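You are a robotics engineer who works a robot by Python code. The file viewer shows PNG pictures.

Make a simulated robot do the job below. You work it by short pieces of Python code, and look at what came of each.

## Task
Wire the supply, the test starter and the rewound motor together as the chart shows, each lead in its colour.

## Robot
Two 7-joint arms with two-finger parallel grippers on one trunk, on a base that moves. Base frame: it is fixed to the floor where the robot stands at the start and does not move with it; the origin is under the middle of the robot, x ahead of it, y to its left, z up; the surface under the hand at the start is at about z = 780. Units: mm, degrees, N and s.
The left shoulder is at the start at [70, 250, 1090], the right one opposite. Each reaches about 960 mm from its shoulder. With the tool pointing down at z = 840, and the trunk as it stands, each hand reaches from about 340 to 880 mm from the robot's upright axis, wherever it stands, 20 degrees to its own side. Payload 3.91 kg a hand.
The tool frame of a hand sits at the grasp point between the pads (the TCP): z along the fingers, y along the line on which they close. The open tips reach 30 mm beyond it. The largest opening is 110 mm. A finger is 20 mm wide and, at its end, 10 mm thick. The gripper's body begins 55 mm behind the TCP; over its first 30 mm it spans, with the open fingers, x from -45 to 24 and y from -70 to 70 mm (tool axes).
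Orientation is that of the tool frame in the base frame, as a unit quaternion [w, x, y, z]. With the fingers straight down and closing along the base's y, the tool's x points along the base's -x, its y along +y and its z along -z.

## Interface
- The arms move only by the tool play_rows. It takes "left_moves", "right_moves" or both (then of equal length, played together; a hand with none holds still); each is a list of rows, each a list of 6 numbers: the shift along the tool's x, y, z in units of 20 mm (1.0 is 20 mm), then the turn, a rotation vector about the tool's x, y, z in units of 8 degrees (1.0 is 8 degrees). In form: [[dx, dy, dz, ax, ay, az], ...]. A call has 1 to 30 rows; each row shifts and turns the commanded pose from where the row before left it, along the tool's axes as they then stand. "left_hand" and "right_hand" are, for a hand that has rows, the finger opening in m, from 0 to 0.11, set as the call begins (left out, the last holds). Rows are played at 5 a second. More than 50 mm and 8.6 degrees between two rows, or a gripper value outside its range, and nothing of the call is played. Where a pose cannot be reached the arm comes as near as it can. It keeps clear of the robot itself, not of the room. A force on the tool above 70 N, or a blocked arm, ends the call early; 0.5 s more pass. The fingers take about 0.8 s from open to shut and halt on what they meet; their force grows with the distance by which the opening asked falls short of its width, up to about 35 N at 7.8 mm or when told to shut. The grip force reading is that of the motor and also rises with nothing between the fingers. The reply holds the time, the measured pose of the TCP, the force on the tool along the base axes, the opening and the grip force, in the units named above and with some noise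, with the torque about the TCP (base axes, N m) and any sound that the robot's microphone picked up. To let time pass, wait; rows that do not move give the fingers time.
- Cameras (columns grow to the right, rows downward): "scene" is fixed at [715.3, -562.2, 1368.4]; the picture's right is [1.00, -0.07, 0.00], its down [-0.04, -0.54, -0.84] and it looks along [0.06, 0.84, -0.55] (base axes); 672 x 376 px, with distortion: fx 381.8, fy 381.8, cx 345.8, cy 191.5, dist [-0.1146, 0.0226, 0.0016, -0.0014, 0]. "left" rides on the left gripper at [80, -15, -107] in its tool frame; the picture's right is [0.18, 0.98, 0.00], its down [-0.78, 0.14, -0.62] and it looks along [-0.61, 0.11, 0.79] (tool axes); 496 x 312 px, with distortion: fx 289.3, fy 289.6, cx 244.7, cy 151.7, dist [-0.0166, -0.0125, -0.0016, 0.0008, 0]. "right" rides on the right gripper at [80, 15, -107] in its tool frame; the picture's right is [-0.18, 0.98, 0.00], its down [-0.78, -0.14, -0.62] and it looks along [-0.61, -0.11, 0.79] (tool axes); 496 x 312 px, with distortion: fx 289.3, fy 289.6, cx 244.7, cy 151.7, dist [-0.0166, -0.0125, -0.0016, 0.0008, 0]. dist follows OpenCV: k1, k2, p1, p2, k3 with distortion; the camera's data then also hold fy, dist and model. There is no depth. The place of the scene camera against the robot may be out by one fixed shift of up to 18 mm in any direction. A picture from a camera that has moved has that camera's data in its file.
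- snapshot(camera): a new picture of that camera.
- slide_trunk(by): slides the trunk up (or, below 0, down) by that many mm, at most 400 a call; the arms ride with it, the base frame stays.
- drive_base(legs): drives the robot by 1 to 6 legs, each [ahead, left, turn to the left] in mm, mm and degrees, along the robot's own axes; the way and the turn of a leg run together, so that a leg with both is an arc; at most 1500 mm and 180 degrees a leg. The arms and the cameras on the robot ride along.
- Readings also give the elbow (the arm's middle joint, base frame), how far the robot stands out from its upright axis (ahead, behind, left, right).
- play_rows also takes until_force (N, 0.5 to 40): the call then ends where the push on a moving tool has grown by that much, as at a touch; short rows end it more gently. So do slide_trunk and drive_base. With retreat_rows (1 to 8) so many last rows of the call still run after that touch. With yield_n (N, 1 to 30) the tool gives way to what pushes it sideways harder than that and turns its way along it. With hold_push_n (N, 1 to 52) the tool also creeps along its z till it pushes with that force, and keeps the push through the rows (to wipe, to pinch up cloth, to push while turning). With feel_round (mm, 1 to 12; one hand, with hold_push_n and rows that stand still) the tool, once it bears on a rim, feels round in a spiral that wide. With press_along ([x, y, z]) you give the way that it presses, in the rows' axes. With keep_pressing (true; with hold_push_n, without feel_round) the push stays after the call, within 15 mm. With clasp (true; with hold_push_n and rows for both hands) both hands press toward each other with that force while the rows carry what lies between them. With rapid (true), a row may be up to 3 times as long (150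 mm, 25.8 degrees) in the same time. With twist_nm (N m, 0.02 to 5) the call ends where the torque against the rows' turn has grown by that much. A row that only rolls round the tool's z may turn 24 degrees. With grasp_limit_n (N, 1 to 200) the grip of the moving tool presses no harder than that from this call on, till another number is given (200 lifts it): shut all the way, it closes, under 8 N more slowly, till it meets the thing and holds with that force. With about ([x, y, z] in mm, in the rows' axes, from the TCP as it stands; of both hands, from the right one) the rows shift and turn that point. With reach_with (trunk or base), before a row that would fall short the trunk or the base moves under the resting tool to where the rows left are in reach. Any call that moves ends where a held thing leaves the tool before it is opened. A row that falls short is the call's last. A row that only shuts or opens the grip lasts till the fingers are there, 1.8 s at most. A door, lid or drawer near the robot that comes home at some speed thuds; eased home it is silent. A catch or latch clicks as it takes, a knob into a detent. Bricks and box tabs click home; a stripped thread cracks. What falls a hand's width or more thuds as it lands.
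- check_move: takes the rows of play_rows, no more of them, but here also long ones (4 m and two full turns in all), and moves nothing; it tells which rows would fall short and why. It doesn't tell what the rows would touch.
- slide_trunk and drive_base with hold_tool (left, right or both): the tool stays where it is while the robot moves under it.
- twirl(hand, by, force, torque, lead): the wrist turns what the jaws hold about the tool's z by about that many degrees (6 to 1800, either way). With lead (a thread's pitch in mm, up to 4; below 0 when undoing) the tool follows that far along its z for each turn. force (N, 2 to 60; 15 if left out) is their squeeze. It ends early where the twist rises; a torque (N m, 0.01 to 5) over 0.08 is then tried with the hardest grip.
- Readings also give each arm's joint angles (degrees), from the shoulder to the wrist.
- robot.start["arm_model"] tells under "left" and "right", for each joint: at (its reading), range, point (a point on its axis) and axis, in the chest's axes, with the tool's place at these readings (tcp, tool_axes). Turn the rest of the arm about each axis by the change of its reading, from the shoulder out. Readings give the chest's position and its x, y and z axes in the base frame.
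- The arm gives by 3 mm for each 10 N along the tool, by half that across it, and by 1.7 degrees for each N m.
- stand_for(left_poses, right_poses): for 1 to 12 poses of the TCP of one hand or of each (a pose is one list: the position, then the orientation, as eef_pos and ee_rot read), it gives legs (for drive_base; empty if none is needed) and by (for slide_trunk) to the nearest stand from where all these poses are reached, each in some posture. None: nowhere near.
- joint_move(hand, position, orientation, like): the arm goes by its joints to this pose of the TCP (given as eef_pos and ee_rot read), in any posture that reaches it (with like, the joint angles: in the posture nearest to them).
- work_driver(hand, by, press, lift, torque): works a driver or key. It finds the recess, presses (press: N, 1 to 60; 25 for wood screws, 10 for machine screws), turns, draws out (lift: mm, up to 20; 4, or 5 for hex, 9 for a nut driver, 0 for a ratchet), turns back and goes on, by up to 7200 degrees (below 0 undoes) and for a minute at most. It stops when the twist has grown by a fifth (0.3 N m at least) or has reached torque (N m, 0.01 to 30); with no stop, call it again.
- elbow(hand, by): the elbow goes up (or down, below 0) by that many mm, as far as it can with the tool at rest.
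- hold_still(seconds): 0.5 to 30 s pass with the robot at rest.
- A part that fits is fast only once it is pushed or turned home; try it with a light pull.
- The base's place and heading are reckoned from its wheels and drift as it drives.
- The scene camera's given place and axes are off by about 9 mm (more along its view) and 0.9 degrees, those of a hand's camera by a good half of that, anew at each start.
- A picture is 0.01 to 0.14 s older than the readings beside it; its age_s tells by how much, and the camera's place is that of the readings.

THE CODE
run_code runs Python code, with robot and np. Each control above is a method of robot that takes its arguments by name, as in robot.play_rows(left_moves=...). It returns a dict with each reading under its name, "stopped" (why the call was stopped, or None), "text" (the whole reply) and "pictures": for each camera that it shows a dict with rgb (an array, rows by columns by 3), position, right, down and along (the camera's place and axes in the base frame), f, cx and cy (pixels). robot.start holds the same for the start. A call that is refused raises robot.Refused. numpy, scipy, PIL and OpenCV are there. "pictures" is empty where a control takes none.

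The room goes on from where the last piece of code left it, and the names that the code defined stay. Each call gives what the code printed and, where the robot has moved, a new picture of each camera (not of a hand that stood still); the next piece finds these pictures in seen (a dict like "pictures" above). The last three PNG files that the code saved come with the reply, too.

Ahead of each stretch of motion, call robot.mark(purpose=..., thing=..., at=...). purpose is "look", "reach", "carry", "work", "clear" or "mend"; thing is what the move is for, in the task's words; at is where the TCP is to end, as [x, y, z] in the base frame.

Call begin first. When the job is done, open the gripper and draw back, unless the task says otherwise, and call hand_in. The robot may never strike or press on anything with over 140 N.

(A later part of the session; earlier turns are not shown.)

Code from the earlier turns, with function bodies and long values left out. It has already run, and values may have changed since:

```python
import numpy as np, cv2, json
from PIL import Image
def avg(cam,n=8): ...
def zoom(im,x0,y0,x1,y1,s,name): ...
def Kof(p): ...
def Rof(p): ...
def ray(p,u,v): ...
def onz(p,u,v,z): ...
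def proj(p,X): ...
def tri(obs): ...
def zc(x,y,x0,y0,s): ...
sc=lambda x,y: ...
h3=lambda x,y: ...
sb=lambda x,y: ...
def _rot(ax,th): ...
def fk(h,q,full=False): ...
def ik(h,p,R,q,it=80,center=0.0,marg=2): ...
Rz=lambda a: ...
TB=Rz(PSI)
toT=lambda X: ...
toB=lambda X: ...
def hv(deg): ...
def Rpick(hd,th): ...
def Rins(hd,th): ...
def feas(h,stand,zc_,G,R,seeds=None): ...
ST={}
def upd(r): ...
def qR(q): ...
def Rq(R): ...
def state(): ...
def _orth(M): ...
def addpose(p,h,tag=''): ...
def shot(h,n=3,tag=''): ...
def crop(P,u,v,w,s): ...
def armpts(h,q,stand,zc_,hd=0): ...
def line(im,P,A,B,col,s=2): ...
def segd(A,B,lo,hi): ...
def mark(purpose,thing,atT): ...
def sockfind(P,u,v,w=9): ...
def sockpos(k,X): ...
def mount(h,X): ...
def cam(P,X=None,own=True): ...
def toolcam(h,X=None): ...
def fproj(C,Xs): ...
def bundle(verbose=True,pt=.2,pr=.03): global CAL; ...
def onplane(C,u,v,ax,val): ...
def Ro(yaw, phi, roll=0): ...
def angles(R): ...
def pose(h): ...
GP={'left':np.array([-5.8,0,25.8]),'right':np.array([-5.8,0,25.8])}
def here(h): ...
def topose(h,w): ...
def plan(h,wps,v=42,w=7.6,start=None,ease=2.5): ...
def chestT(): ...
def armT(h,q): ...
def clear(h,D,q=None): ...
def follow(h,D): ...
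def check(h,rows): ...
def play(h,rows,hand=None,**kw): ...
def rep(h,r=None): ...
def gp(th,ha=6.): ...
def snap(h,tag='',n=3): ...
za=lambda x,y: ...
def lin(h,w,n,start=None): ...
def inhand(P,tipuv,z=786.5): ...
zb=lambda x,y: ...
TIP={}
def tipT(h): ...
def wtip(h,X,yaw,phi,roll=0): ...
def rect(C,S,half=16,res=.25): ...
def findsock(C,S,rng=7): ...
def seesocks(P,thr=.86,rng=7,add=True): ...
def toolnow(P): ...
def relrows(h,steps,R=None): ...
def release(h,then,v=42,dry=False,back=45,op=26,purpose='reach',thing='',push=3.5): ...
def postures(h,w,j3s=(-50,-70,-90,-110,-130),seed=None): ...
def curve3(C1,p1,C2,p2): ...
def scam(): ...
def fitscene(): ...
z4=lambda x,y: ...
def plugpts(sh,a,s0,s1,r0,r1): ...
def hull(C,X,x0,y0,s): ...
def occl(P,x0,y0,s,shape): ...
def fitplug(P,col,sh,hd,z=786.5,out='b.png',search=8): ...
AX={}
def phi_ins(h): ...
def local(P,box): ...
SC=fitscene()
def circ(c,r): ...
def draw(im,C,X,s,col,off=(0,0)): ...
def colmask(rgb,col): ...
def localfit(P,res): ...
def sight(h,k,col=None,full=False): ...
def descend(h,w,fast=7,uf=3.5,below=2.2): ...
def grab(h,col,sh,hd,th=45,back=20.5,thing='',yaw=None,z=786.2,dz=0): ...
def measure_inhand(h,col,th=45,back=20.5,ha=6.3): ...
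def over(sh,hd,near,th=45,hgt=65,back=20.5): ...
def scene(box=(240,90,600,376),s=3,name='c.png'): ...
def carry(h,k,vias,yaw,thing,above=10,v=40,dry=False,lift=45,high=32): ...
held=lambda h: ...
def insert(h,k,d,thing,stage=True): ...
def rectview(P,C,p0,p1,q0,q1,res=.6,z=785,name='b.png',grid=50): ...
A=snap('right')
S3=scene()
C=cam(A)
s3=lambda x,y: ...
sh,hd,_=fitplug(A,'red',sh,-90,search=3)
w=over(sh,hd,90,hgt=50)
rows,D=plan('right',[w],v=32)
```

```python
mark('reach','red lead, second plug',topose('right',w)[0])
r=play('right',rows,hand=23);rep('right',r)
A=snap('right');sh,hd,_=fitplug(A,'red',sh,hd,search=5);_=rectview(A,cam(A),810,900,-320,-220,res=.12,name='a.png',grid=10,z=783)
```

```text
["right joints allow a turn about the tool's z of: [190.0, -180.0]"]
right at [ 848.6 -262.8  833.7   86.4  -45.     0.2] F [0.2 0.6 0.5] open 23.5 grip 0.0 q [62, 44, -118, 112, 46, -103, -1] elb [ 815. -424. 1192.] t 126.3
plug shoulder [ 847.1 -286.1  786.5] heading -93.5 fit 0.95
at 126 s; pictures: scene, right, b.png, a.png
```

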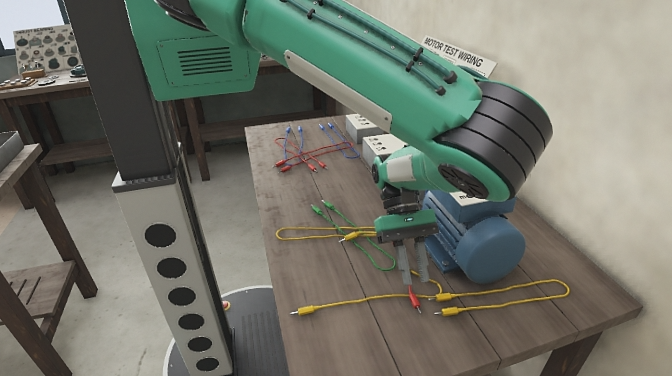

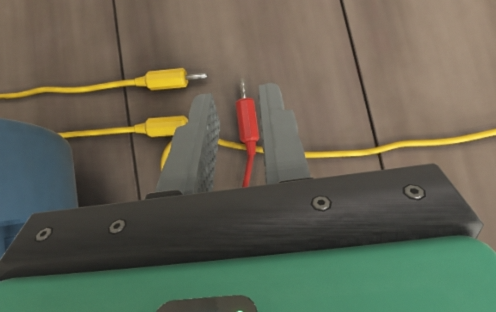

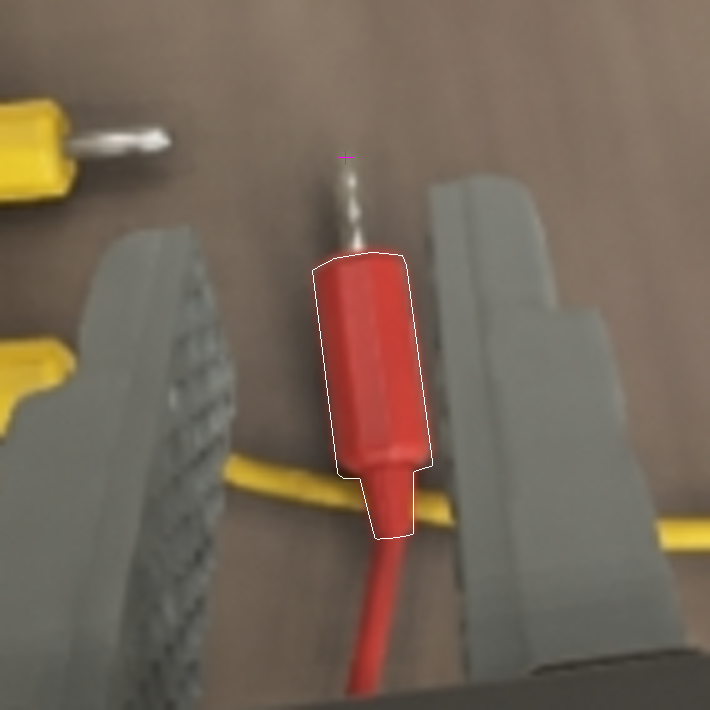

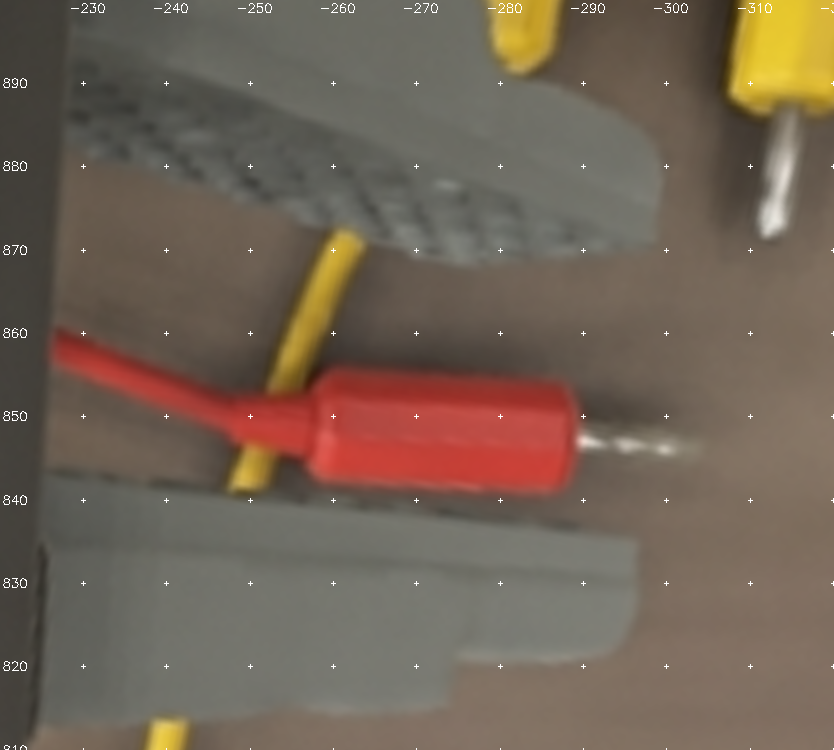

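```python
P=grab('right','red',sh,hd,back=19.5,thing='red lead, second plug')
if P is not None and held('right'):
    vias=[[835,-200,940,60,-25],[880,0,1040,25,10],[1020,160,1030,10,38]]
    D=carry('right','A2',vias,12,'red lead to starter A2',dry=True)
    print([round(float(np.linalg.norm(w[:3]-[1040,-127,995]))) for w in D])
```

```text
touch [ 849.9 -267.5  786.8   86.5  -45.2   -0.1] [-0.5 -0.7  1.7]
   ["right joints allow a turn about the tool's z of: [200.0, -180.0]"]
right at [ 850.5 -267.1  787.    86.4  -45.2   -0.3] F [-0.2 -0.6  1.3] open 11.4 grip 35.1 q [58, 41, -118, 105, 44, -99, -1] elb [ 814. -408. 1168.] t 129.8
plug shoulder [ 849.5 -286.6  787.1] heading 267.7 fit 0.9
tip in tool [19.5 -0.6 50.7] nominal [19.5  0.  50.7] axis [0.705, -0.022, 0.709] opening 11.4
24 {'motor': 33, 'motorbody': 39, 'table': 35} ([57.0, 10.0, -101.0, 96.0, 9.0, -76.0, 91.0], np.float64(0.0), 'forearm-motor', 93) every row is in reach
[314, 306, 288, 267, 253, 243, 234, 224, 213, 202, 195, 192, 194, 202, 212, 221, 231, 246, 264, 286, 301, 311, 320, 326, 329]
at 130 s; pictures: scene, right, b.png
```

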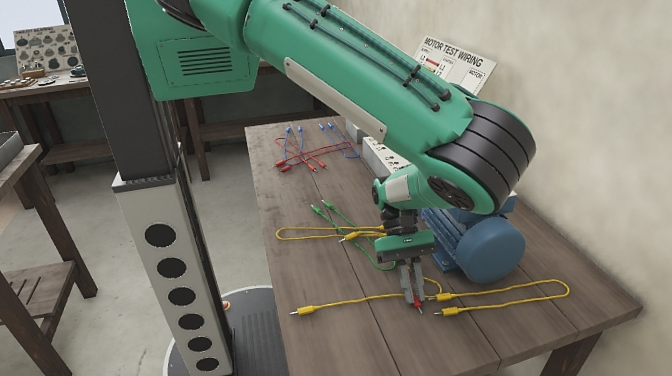

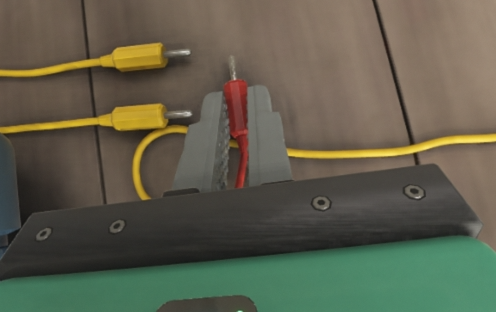

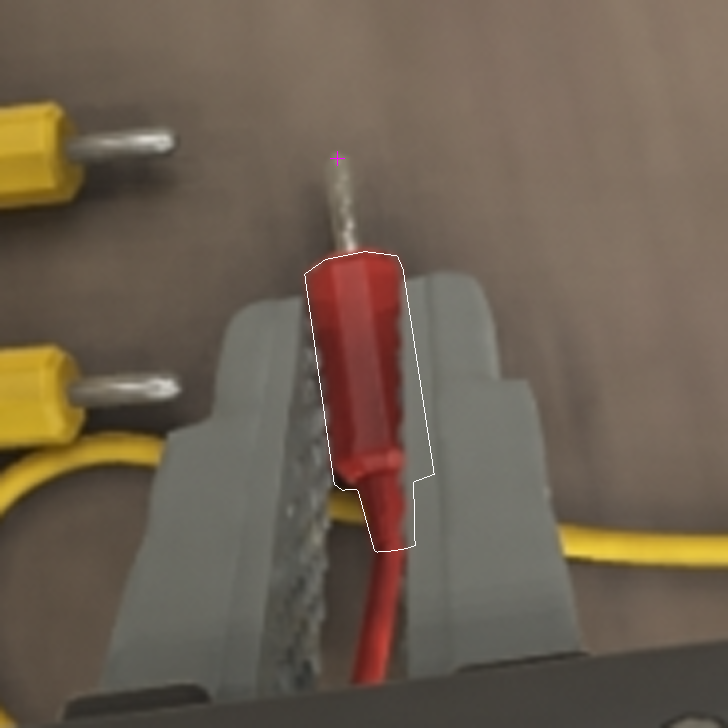

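```python
def measure_inhand(h,col,th=45,back=20.5,ha=6.3):
    P=snap(h);w=here(h);zz=w[2]-6.2+ha
    S,hh,q=fitplug(P,col,w[:3]+back*hv(w[3]+180),w[3]+180,z=zz,search=3)
    R=TB.T@P['tR'];o=toT(P['tp']);TIP[h]=R.T@(S+16*hv(hh)-o);a=R.T@hv(hh)
    print('tip in tool',TIP[h],'nominal',GP[h]+(back+16)*np.array([np.cos(np.radians(th)),0,np.sin(np.radians(th))]),'axis',np.round(a,3).tolist(),'opening',ST[h+'_opening'])
    TIP[h][1]=0.;a[1]=0;AX[h]=a/np.linalg.norm(a);return P
TIP['right'][1]=0;AX['right'][1]=0
r=carry('right','A2',vias,12,'red lead to starter A2',v=36)
d=sight('right','A2');S3=scene()
```

```text
25 {'motor': 32, 'motorbody': 39, 'table': 35} ([57.0, 10.0, -101.0, 96.0, 9.0, -76.0, 91.0], np.float64(0.0), 'forearm-motor', 93) every row is in reach
   ["right joints allow a turn about the tool's z of: [140.0, -310.0]"]
right at [1039.9  184.3  895.    11.9   44.8    0.1] F [-0.1  0.4 -0.3] open 11.4 grip 34.4 q [56, 10, -101, 97, 8, -76, 92] elb [ 887. -214. 1127.] t 135.3
  A2 [233.36, 43.75] 0.98 [2.6 0.9];  B2 [172.95, 48.23] 0.99 [2.6 0.2];
rms 0.06 socket-tip [ 3.   1.9 -8.8] axis tilt [-0.1  0.1] pose corr [0.11, -0.56, -1.39, -0.0, 0.01, -0.01]
at 135 s; pictures: scene, right, a.png, c.png
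```

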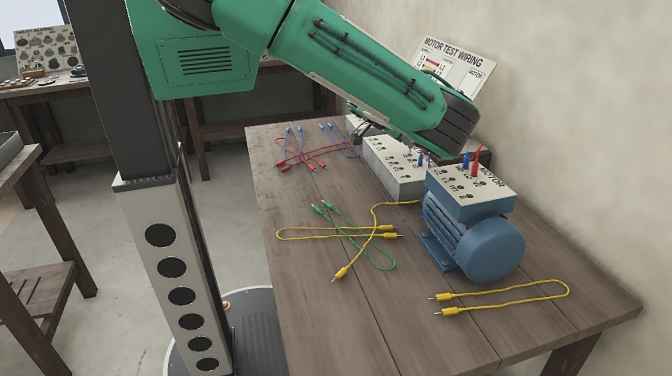

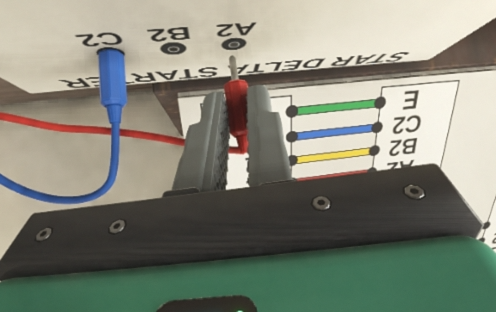

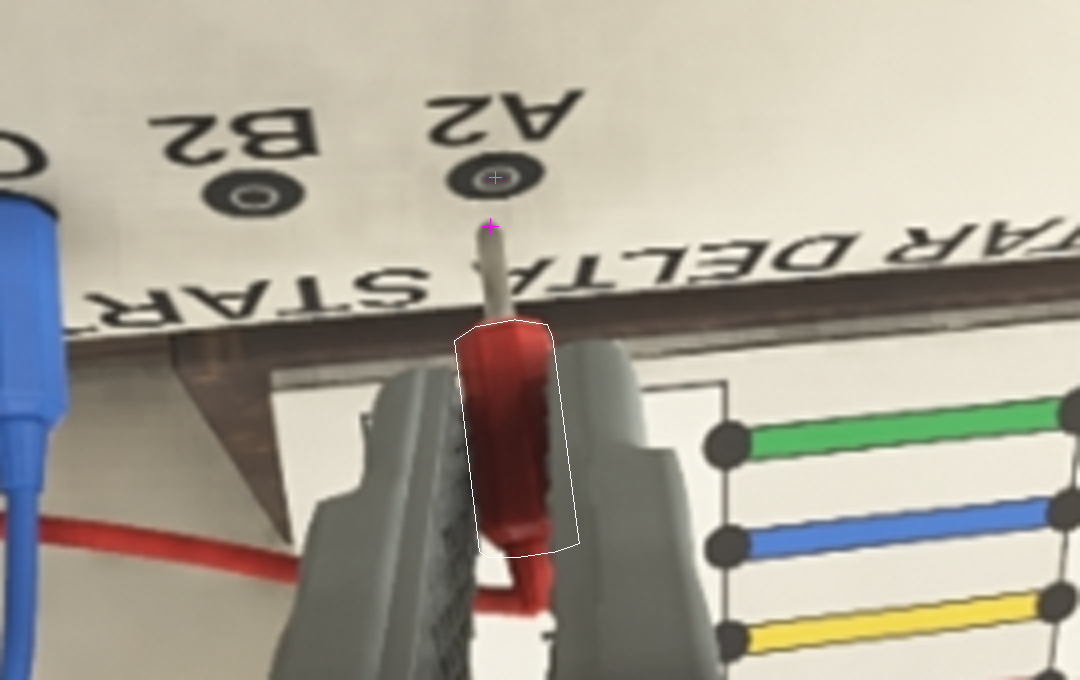

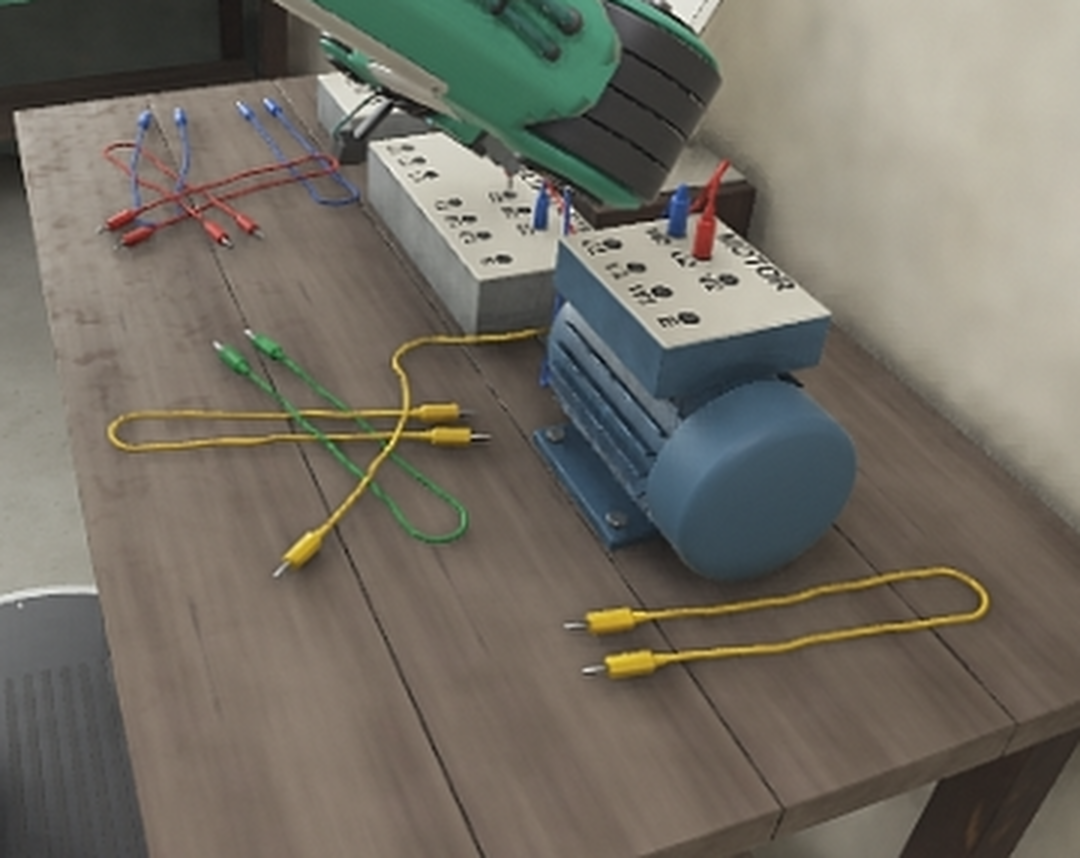

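```python
ok=insert('right','A2',d,'red lead into starter A2');S3=scene((330,110,520,260),5)
```

```text
A2 [228.44, 49.49] 0.95 [1.  0.5];  B2 [166.39, 54.21] 0.98 [1.2 0.4];
rms 0.05 socket-tip [-0.6 -1.6 -3.7] axis tilt [-0.  0.] pose corr [-0.44, -0.48, -0.3, 0.04, 0.01, -0.03]
 started [-2.5 -0.6 -6.1] F [-0.2 -0.5  2.3] False
   ["right joints allow a turn about the tool's z of: [140.0, -310.0]", 'heard: snap']
right at [1041.5  185.4  869.9   12.    45.5    0.1] F [-1.7 -2.6 18.4] open 11.4 grip 35.0 q [55, 10, -102, 94, 6, -73, 93] elb [ 880. -204. 1112.] t 138.8
  A1 [244.62, 26.14] 0.97 [-0.2 -0.3];  B1 [148.27, 33.01] 0.97 [-0.2 -0.2];  C1 [46.54, 41.04] 0.97 [-0.2 -0.2];  B2 [172.79, 88.44] 0.97 [ 0.4 -0.3];  L2 [484.2, 12.08] 0.8 [-0.2 -0.2];  L3 [408.0, 15.82] 0.97 [-0.2 -0.6];
rms 0.1 socket-tip [ 1.1 -0.3 15. ] axis tilt [0.5 0.3] pose corr [0.09, 0.31, 0.0, 0.04, 0.16, 0.09]
SEATED depth 15.0 snap True
at 139 s; pictures: scene, right, a.png, c.png
```

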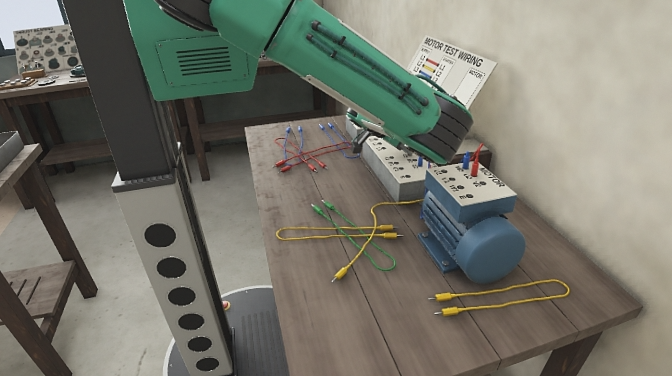

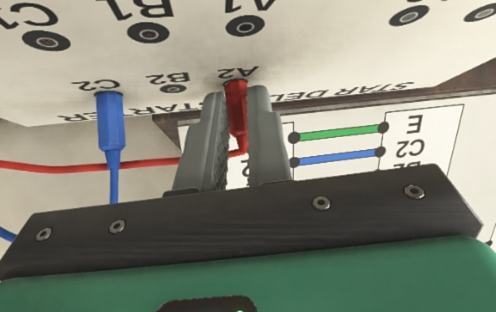

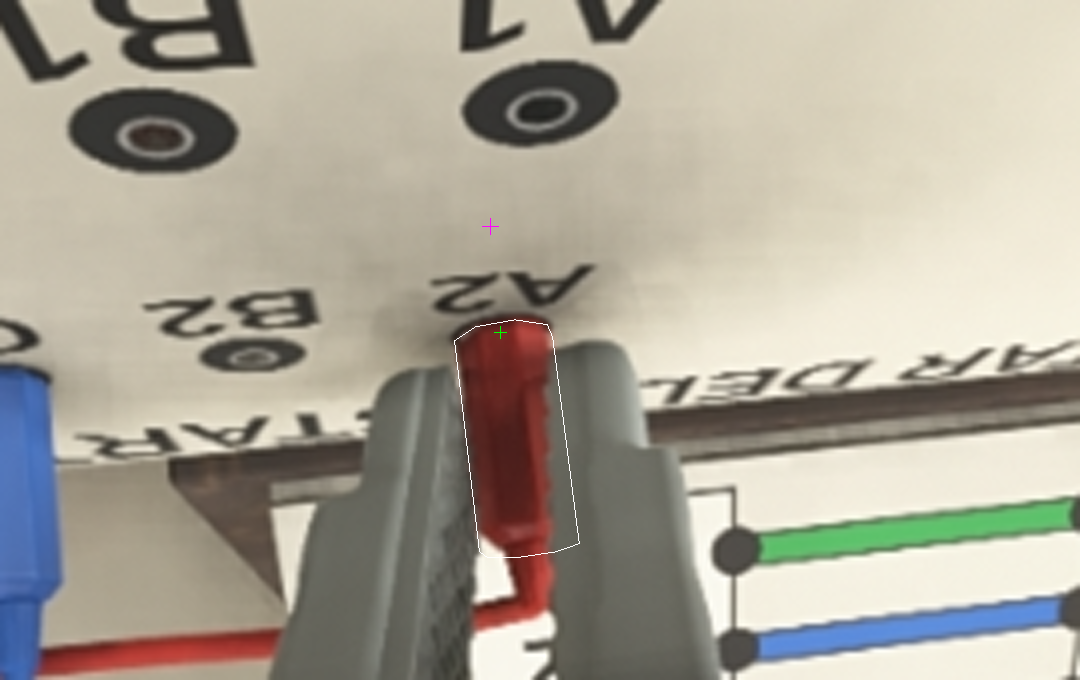

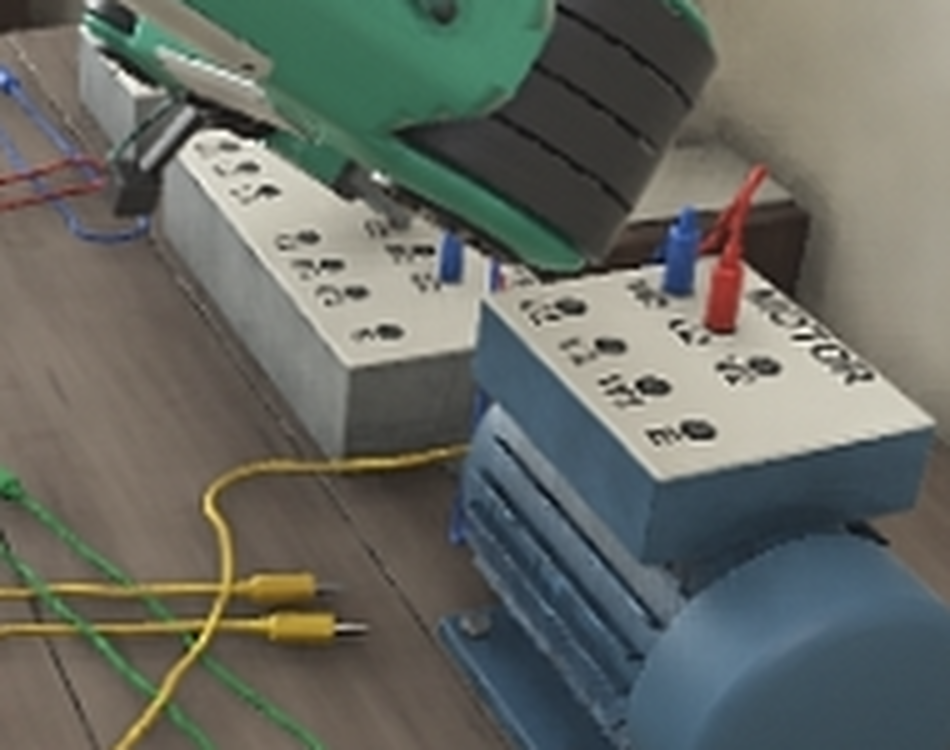

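```python
r=release('right',[[930,90,990,12,20],[880,-5,1020,15,-8]],push=5,thing=('red lead at starter A2','yellow lead'))
A=snap('right');zoom(A['rgb'],0,0,496,240,3,'a.png');S3=scene();_=rectview(S3,SC,580,1000,-400,200)
```

```text
11 {} ([64.0, 34.0, -81.0, 124.0, 77.0, -99.0, 73.0], np.float64(0.0), 'forearm-motor', 137) every row is in reach
   ["right joints allow a turn about the tool's z of: [100.0, -240.0]"]
right at [ 881.4   -2.8 1014.5   15.1   -8.9    0.2] F [0.6 0.8 0. ] open 26.3 grip 0.0 q [63, 34, -82, 124, 76, -99, 73] elb [ 863. -363. 1190.] t 142.2
at 142 s; pictures: scene, right, a.png, c.png, b.png
```

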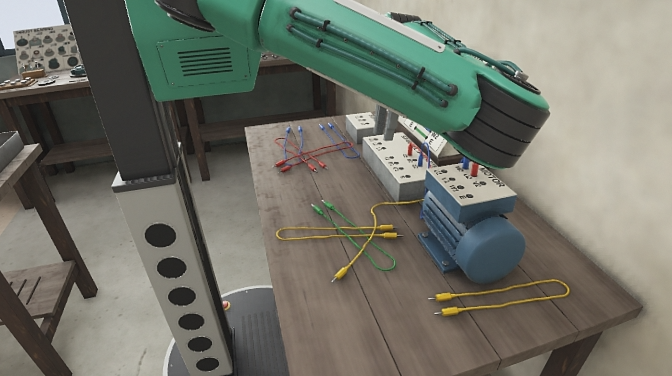

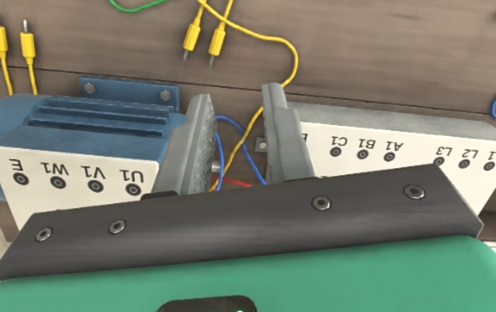

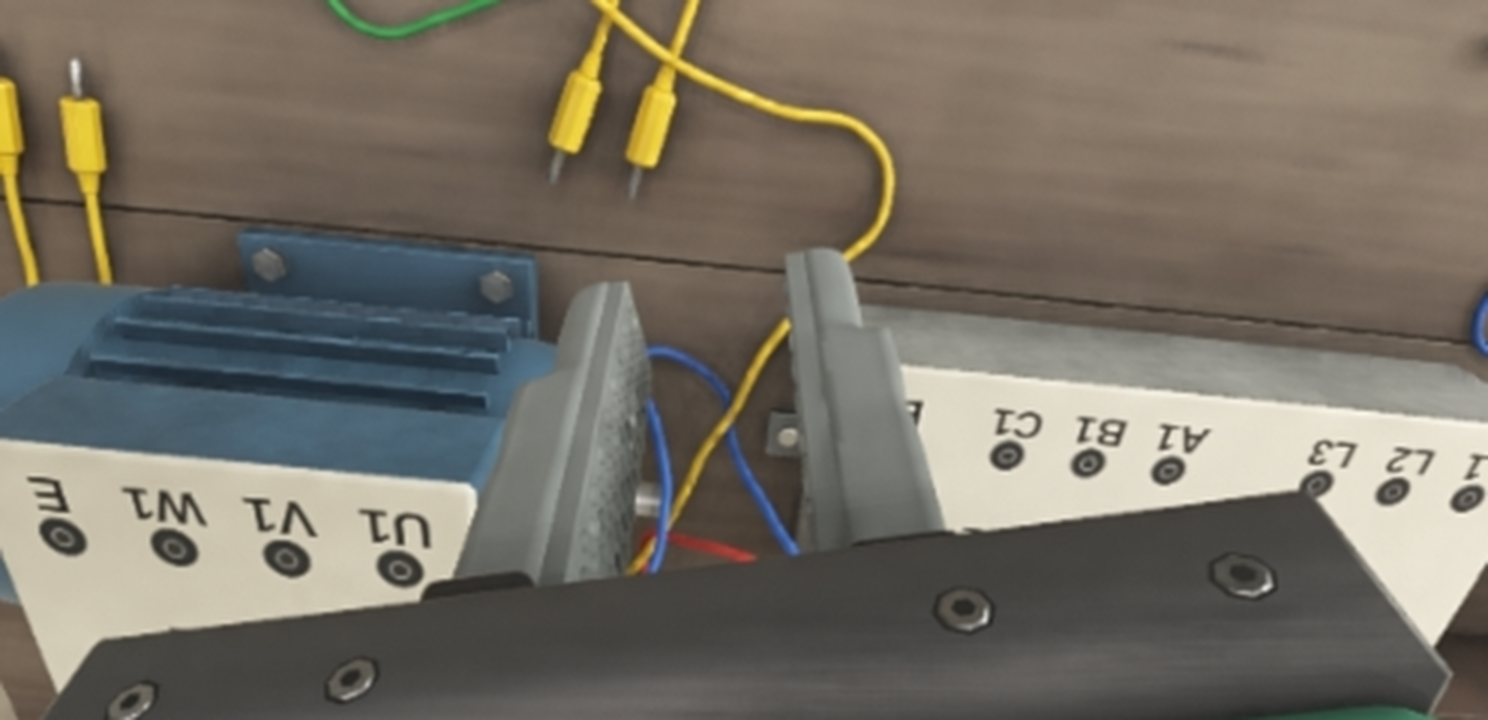

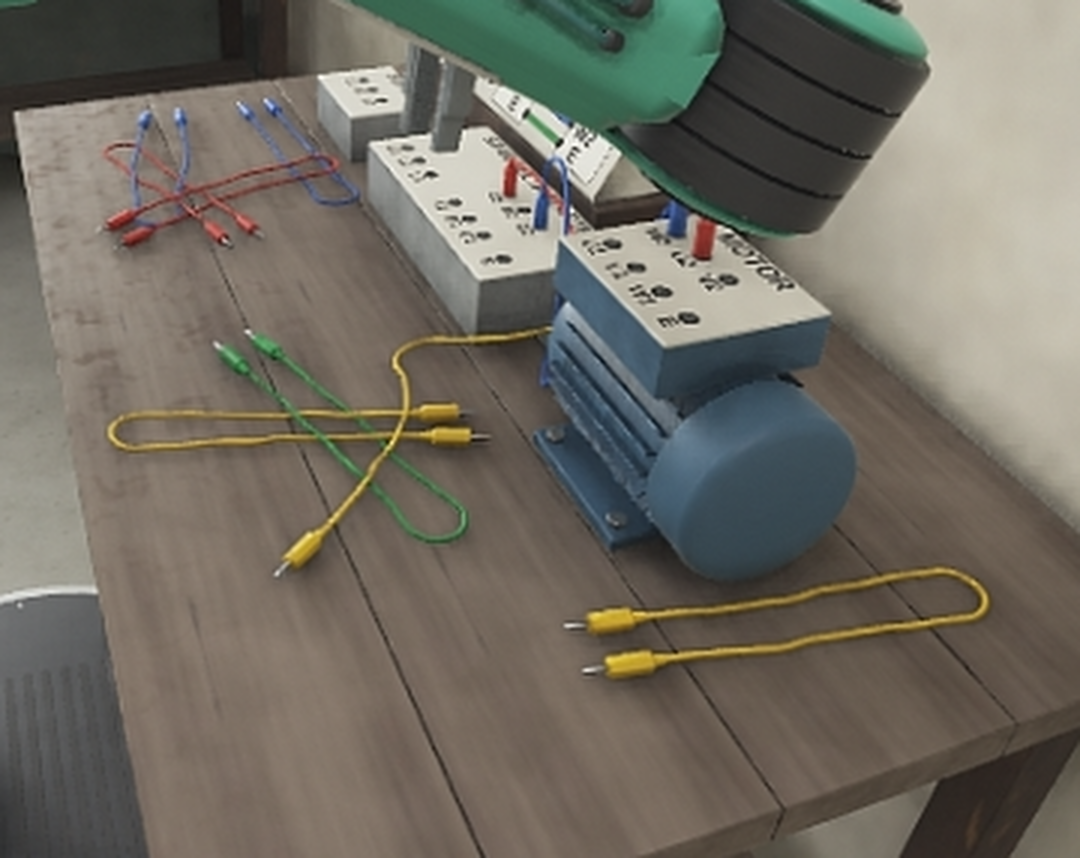

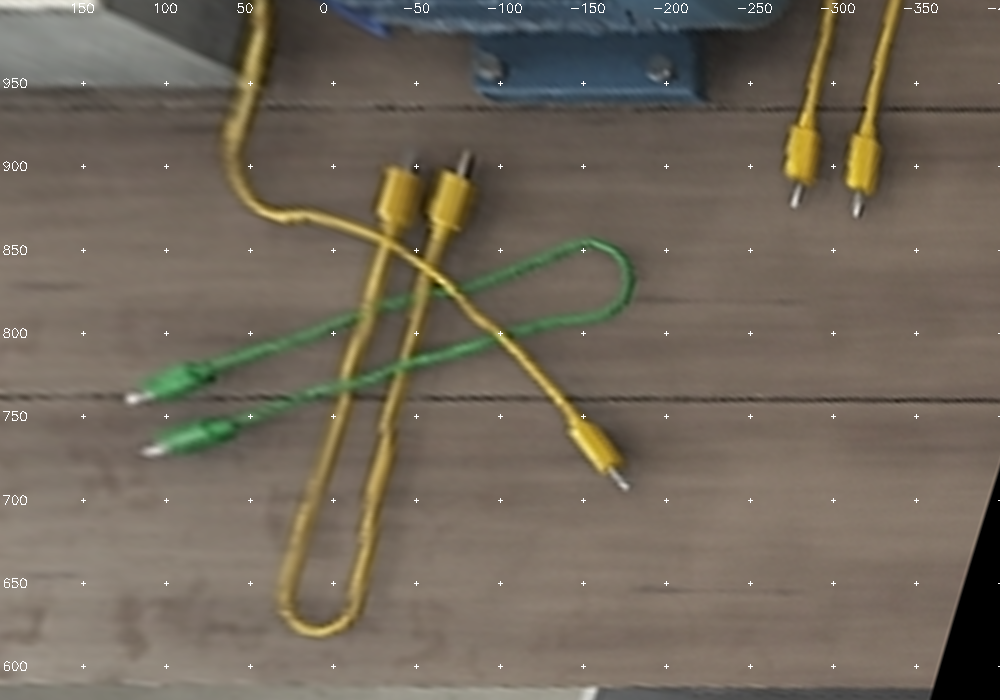

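```python
_=seesocks(A);_=bundle(False,pt=.9,pr=.15)
sh=np.array([720,-168,786.5]);hd=-128
w=over(sh,hd,50);print(w,here('left'),ST['left_joint angles'])
GP['left']=gp(45,6.2)
postures('left',w-[0,0,65,0,0,0],(-50,-70,-90,-110),seed=[50,0,-80,70,80,-70,100])
def plan2(wl,wr,v=42):
    out={}
    for h,wp in(('left',wl),('right',wr)):out[h]=plan(h,wp,v=v)
    n=max(len(out[h][0]) for h in out)
    return out,n
rowsL,DL=plan('left',[[850,350,1130,10,-15],[770,30,960,40,-38],w]);print(len(rowsL),clear('left',DL),follow('left',DL),check('left',rowsL))
wR=np.array([850,-400,1000,0,-15,0]);rowsR,DR=plan('right',[wR]);print(len(rowsR),clear('right',DR),follow('right',DR),check('right',rowsR))
```

```text
A1 [388.9, 156.43] 0.97 [-1.   0.7];  B1 [362.2, 154.01] 0.97 [-0.8  0.8];  C1 [335.17, 151.4] 0.97 [-0.9  0.7];  L1 [488.67, 165.74] 0.97 [-1.1  0.7];  L2 [463.75, 163.46] 0.97 [-1.   0.6];  U1 [132.86, 189.3] 0.96 [-0.9  1.1];  V1 [95.2, 185.81] 0.96 [-0.9  1.4];  W1 [57.66, 182.13] 0.97 [-1.   1.7];  mE [20.59, 178.58] 0.96 [-0.8  1.9];
[ 734.5 -149.5  851.    52.   -45.     0. ] [1047.2  519.5 1301.4   -0.7   -0.2   -0. ] [91.6, 64.8, -65.6, 98.7, 94.9, -115.3, 35.2]
   [  3. -11. -50.  81.  39. -82. 100.] 0.2 [596. 258. 954.] 131
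   [ 18.  -2. -70.  81.  57. -68. 113.] 0.1 [693. 313. 965.] 131
   [ 34.   1. -90.  81.  71. -52. 122.] 0.1 [ 786.  330. 1010.] 131
   [  49.   -2. -110.   81.   87.  -35.  127.] 0.2 [ 863.  310. 1078.] 132
24 {} ([43.0, 2.0, -95.0, 91.0, 74.0, -50.0, 134.0], np.float64(1.9), 'forearm-motor', 141) left hand would fall short: row 19, 20, 21, 22, 23, 24 (row 19: the arm would meet the other arm; short by 41.0 mm and 3.0 degrees; another posture of the arm reaches the last pose; with reach_with the robot looks for a place from which the rows are in reach)
12 {} ([57.0, 88.0, -78.0, 116.0, 87.0, -85.0, 28.0], np.float64(0.0), 'forearm-motor', 259) every row is in reach
at 142 s; pictures: scene
```

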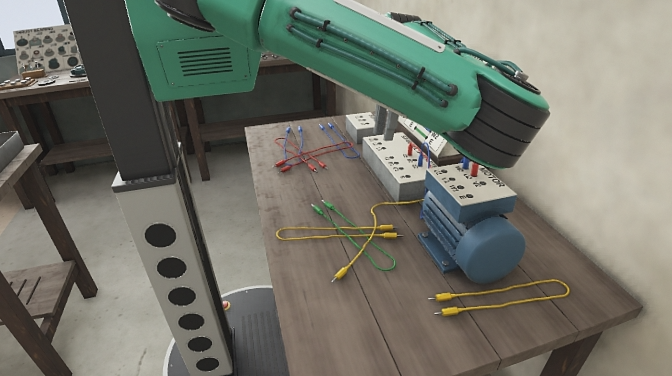

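```python
def both(rl,rr,hl=None,hr=None,dry=False,**kw):
    n=max(len(rl),len(rr));rl=rl+[[0]*6]*(n-len(rl));rr=rr+[[0]*6]*(n-len(rr))
    if dry:return robot.check_move(left_moves=rl[:30],right_moves=rr[:30])['text']
    k=int(np.ceil(n/30));m=int(np.ceil(n/k))
    for i in range(0,n,m):
        a=dict(left_moves=rl[i:i+m],right_moves=rr[i:i+m])
        if hl is not None:a['left_hand']=hl/1000
        if hr is not None:a['right_hand']=hr/1000
        r=upd(robot.play_rows(**a,**kw))
        if r['stopped']:break
    return r
wR=np.array([960,-370,1090,-15,-15,0]);rowsR,DR=plan('right',[[890,-190,1080,0,-10],wR],v=35);print(len(rowsR),clear('right',DR),follow('right',DR))
t_=both(rowsL,rowsR,dry=True);print(t_)
if 'fall short' not in t_:
    mark('reach','yellow lead, free plug',topose('left',w)[0])
    r=both(rowsL,rowsR,hl=27);rep('left',r);rep('right')
    A=snap('left');sh,hd,_=fitplug(A,'yellow',sh,hd,search=10);S3=scene()
```

```text
14 {} ([67.0, 75.0, -69.0, 104.0, 94.0, -101.0, 43.0], np.float64(0.0), 'forearm-motor', 259)
every row is in reach
   ["left joints allow a turn about the tool's z of: [310.0, -60.0]", "right joints allow a turn about the tool's z of: [120.0, -210.0]"]
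left at [ 735.6 -151.   849.9   52.   -44.9    0.2] F [ 0.5 -0.9  0.3] open 26.8 grip 0.0 q [42, 2, -95, 90, 73, -51, 133] elb [ 834.  336. 1048.] t 148.2
right at [ 963.7 -373.4 1092.3  -14.9  -14.7   -0. ] F [-0.6 -0.1  0.8] open 26.3 grip 0.1 q [69, 75, -72, 104, 94, -100, 44] elb [ 671. -539. 1307.] t 148.2
plug shoulder [ 719.  -164.6  786.5] heading -143.3 fit 0.95
at 148 s; pictures: scene, right, left, b.png, c.png
```

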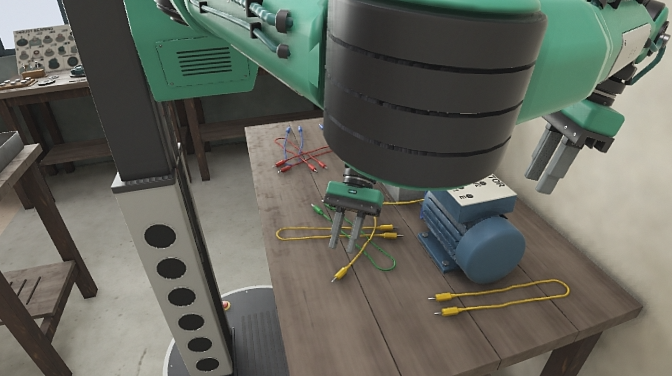

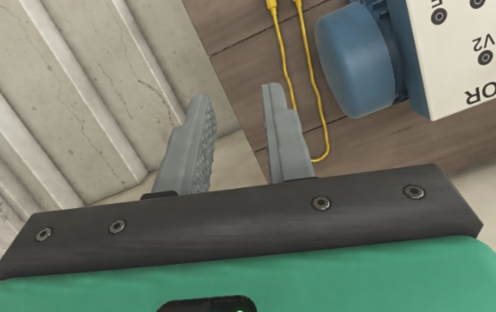

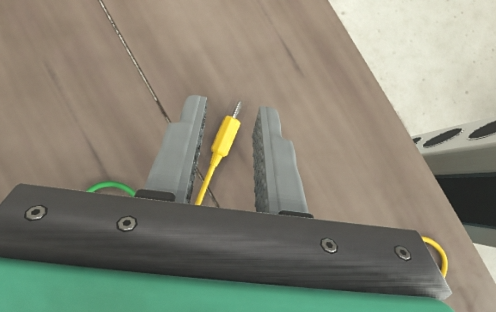

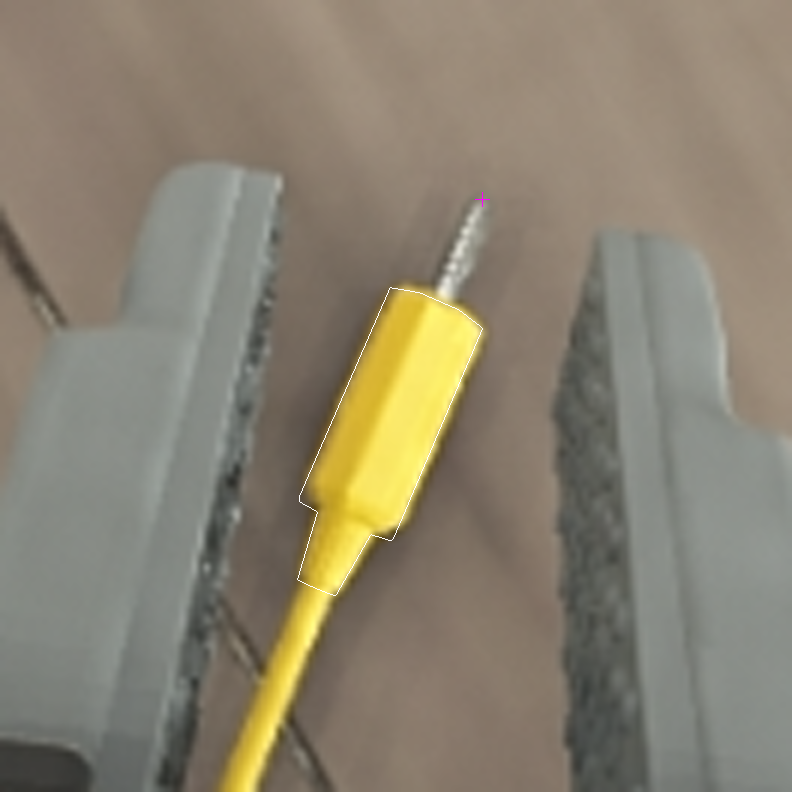

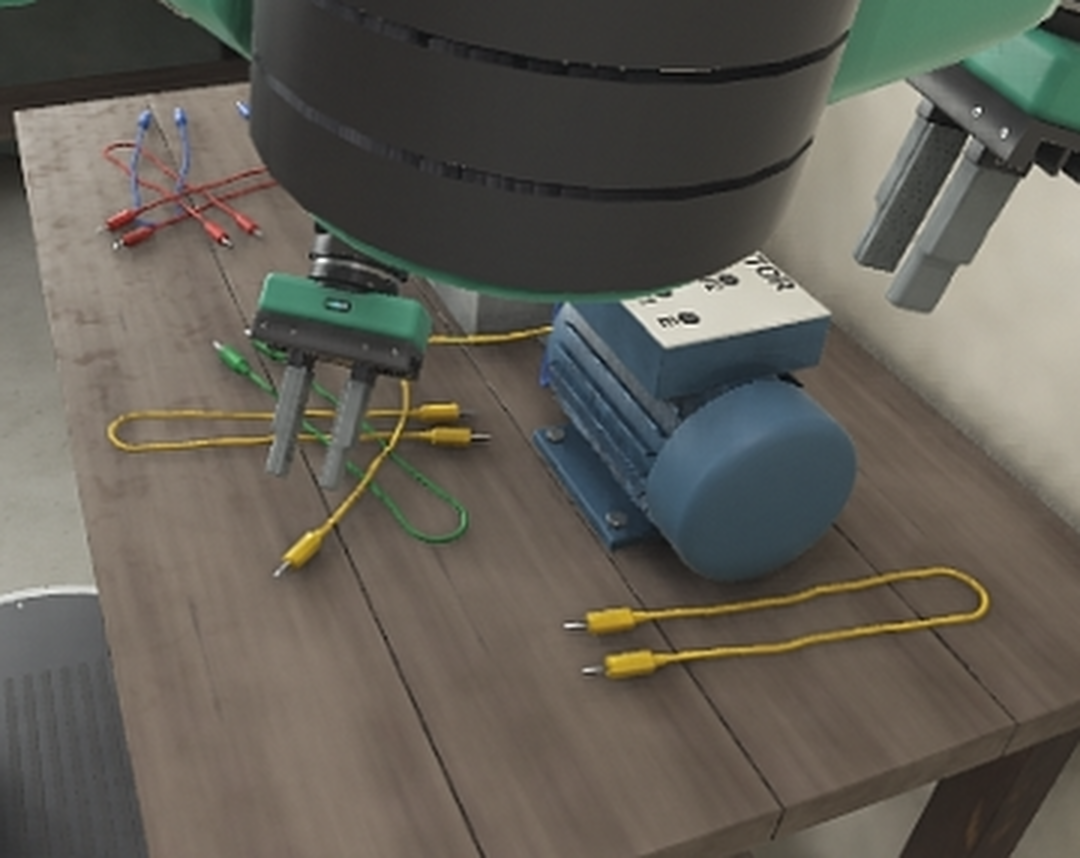

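```python
zoom(A['rgb'],170,80,300,160,9,'a.png');Apre=A
P=grab('left','yellow',sh,hd,thing='yellow lead, first plug')
T=toolcam('left');print([((fproj(T,np.array([x,y,30.]))[0]-[170,80]+.5)*9-.5).round(0) for x,y in[(9.7,-14.3),(-9.7,-14.3),(9.7,14.3),(-9.7,14.3)]])
```

```text
no touch [ 735.2 -150.7  786.8   36.9  -45.3   -0.2] [-0.2 -0.5  2.3]
   ["left joints allow a turn about the tool's z of: [270.0, -70.0]"]
left at [ 736.4 -150.3  787.    36.8  -45.2   -0.1] F [-1.5  2.2  5.4] open 11.9 grip 34.7 q [40, -4, -96, 74, 87, -57, 105] elb [ 821.  297. 1039.] t 151.6
plug shoulder [ 719.4 -163.2  787.1] heading 217.4 fit 0.94
tip in tool [20.7 -0.3 52. ] nominal [20.2  0.  51.4] axis [0.704, -0.01, 0.71] opening 11.9
[array([334., 155.]), array([304., 430.]), array([814., 232.]), array([750., 496.])]
at 152 s; pictures: scene, left, a.png, b.png
```

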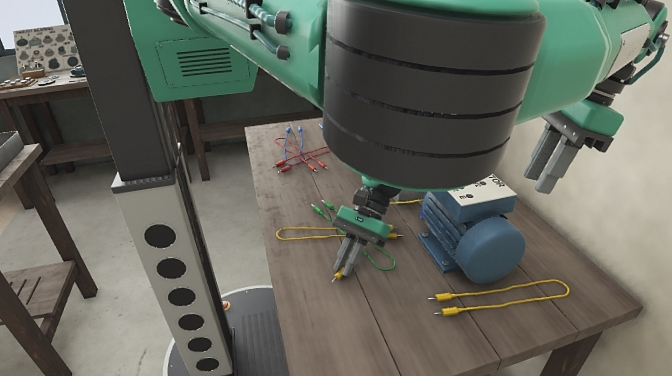

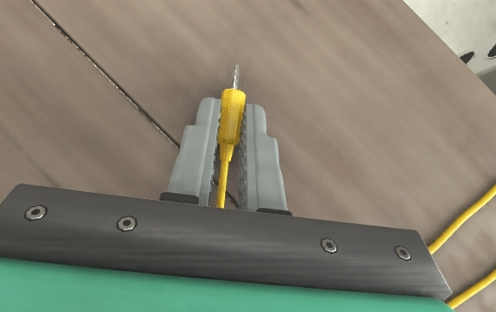

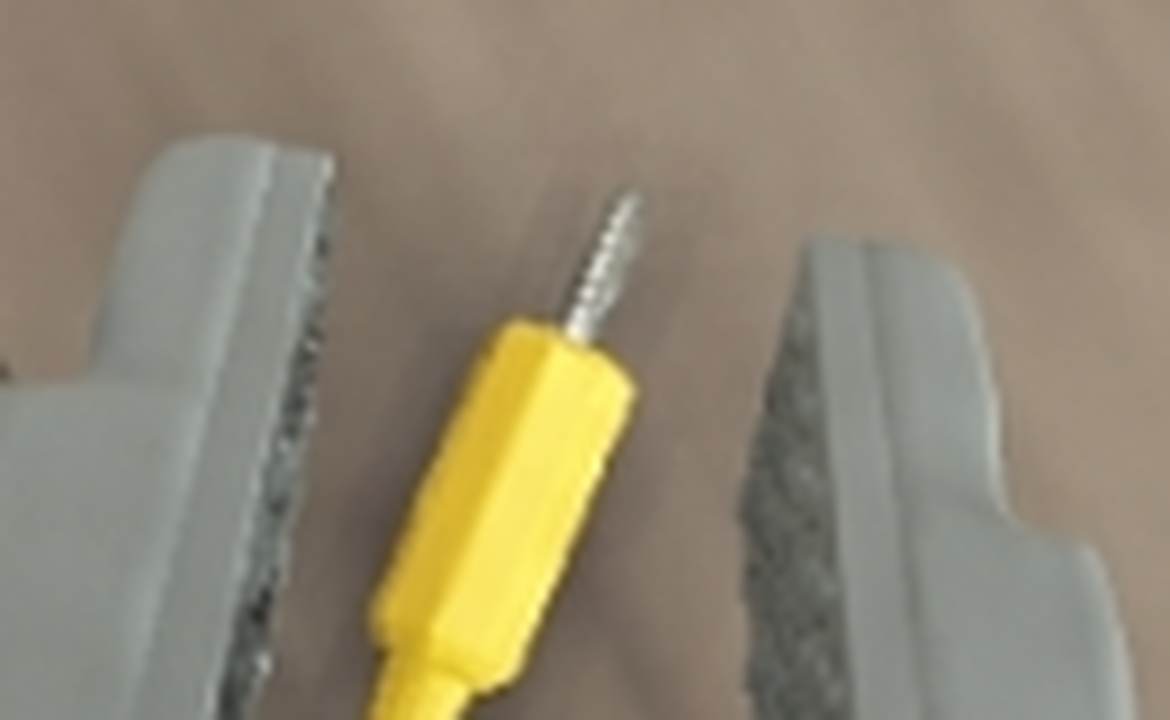

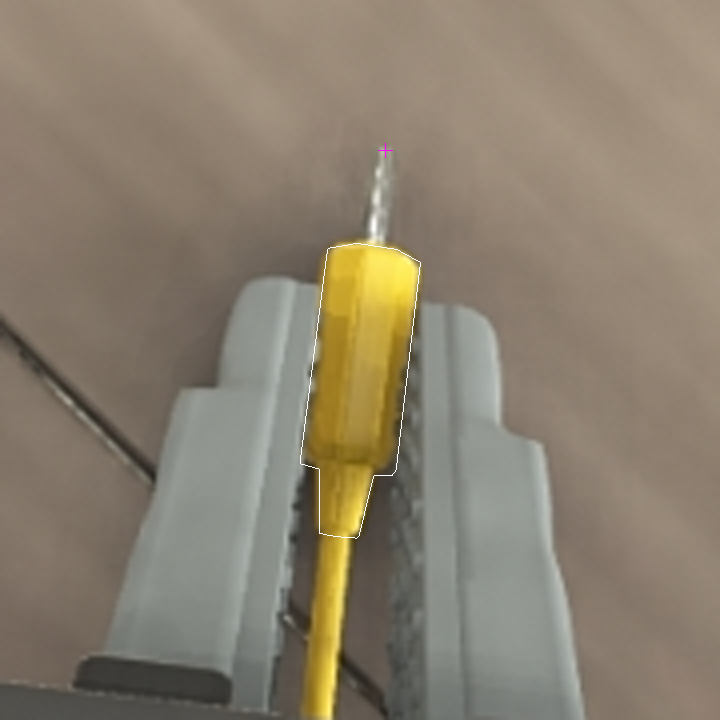

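```python
w=here('left')
rows,D=plan('left',[w+[0,5,45,0,0,0],[700,-20,880,10,-42],[680,150,890,-20,-38]],v=38)
rows2,D2=plan('left',[[660,290,890,-30,-38],[660,420,890,-40,-36]],v=20,start=D[-1])
print(len(rows),len(rows2),clear('left',np.r_[D,D2]),follow('left',np.r_[D,D2]),check('left',rows+rows2))
mark('mend','yellow lead, draw it free of the red one',topose('left',D2[-1])[0])
r=play('left',rows);rep('left',r)
r=play('left',rows2,until_force=4);rep('left',r)
S3=scene();A=snap('left');zoom(A['rgb'],0,0,496,240,3,'a.png')
```

```text
12 16 {'motor': 39, 'table': 35} ([68.0, 57.0, -128.0, 135.0, 66.0, -86.0, 48.0], np.float64(0.0), 'forearm-motor', 97) every row is in reach
   ["left joints allow a turn about the tool's z of: [250.0, -90.0]"]
left at [678.4 148.1 887.2 -20.3 -38.   -0.2] F [ 0.2  0.1 -0.8] open 11.9 grip 34.9 q [58, 19, -110, 117, 87, -84, 82] elb [ 891.  457. 1139.] t 154.4
   ["left joints allow a turn about the tool's z of: [220.0, -130.0]"]
left at [658.9 418.3 887.3 -40.3 -36.    0.3] F [ 0.9 -0.2 -0.2] open 11.6 grip 34.9 q [63, 57, -125, 134, 64, -88, 50] elb [ 775.  669. 1230.] t 166.3
at 166 s; pictures: scene, left, c.png, a.png
```

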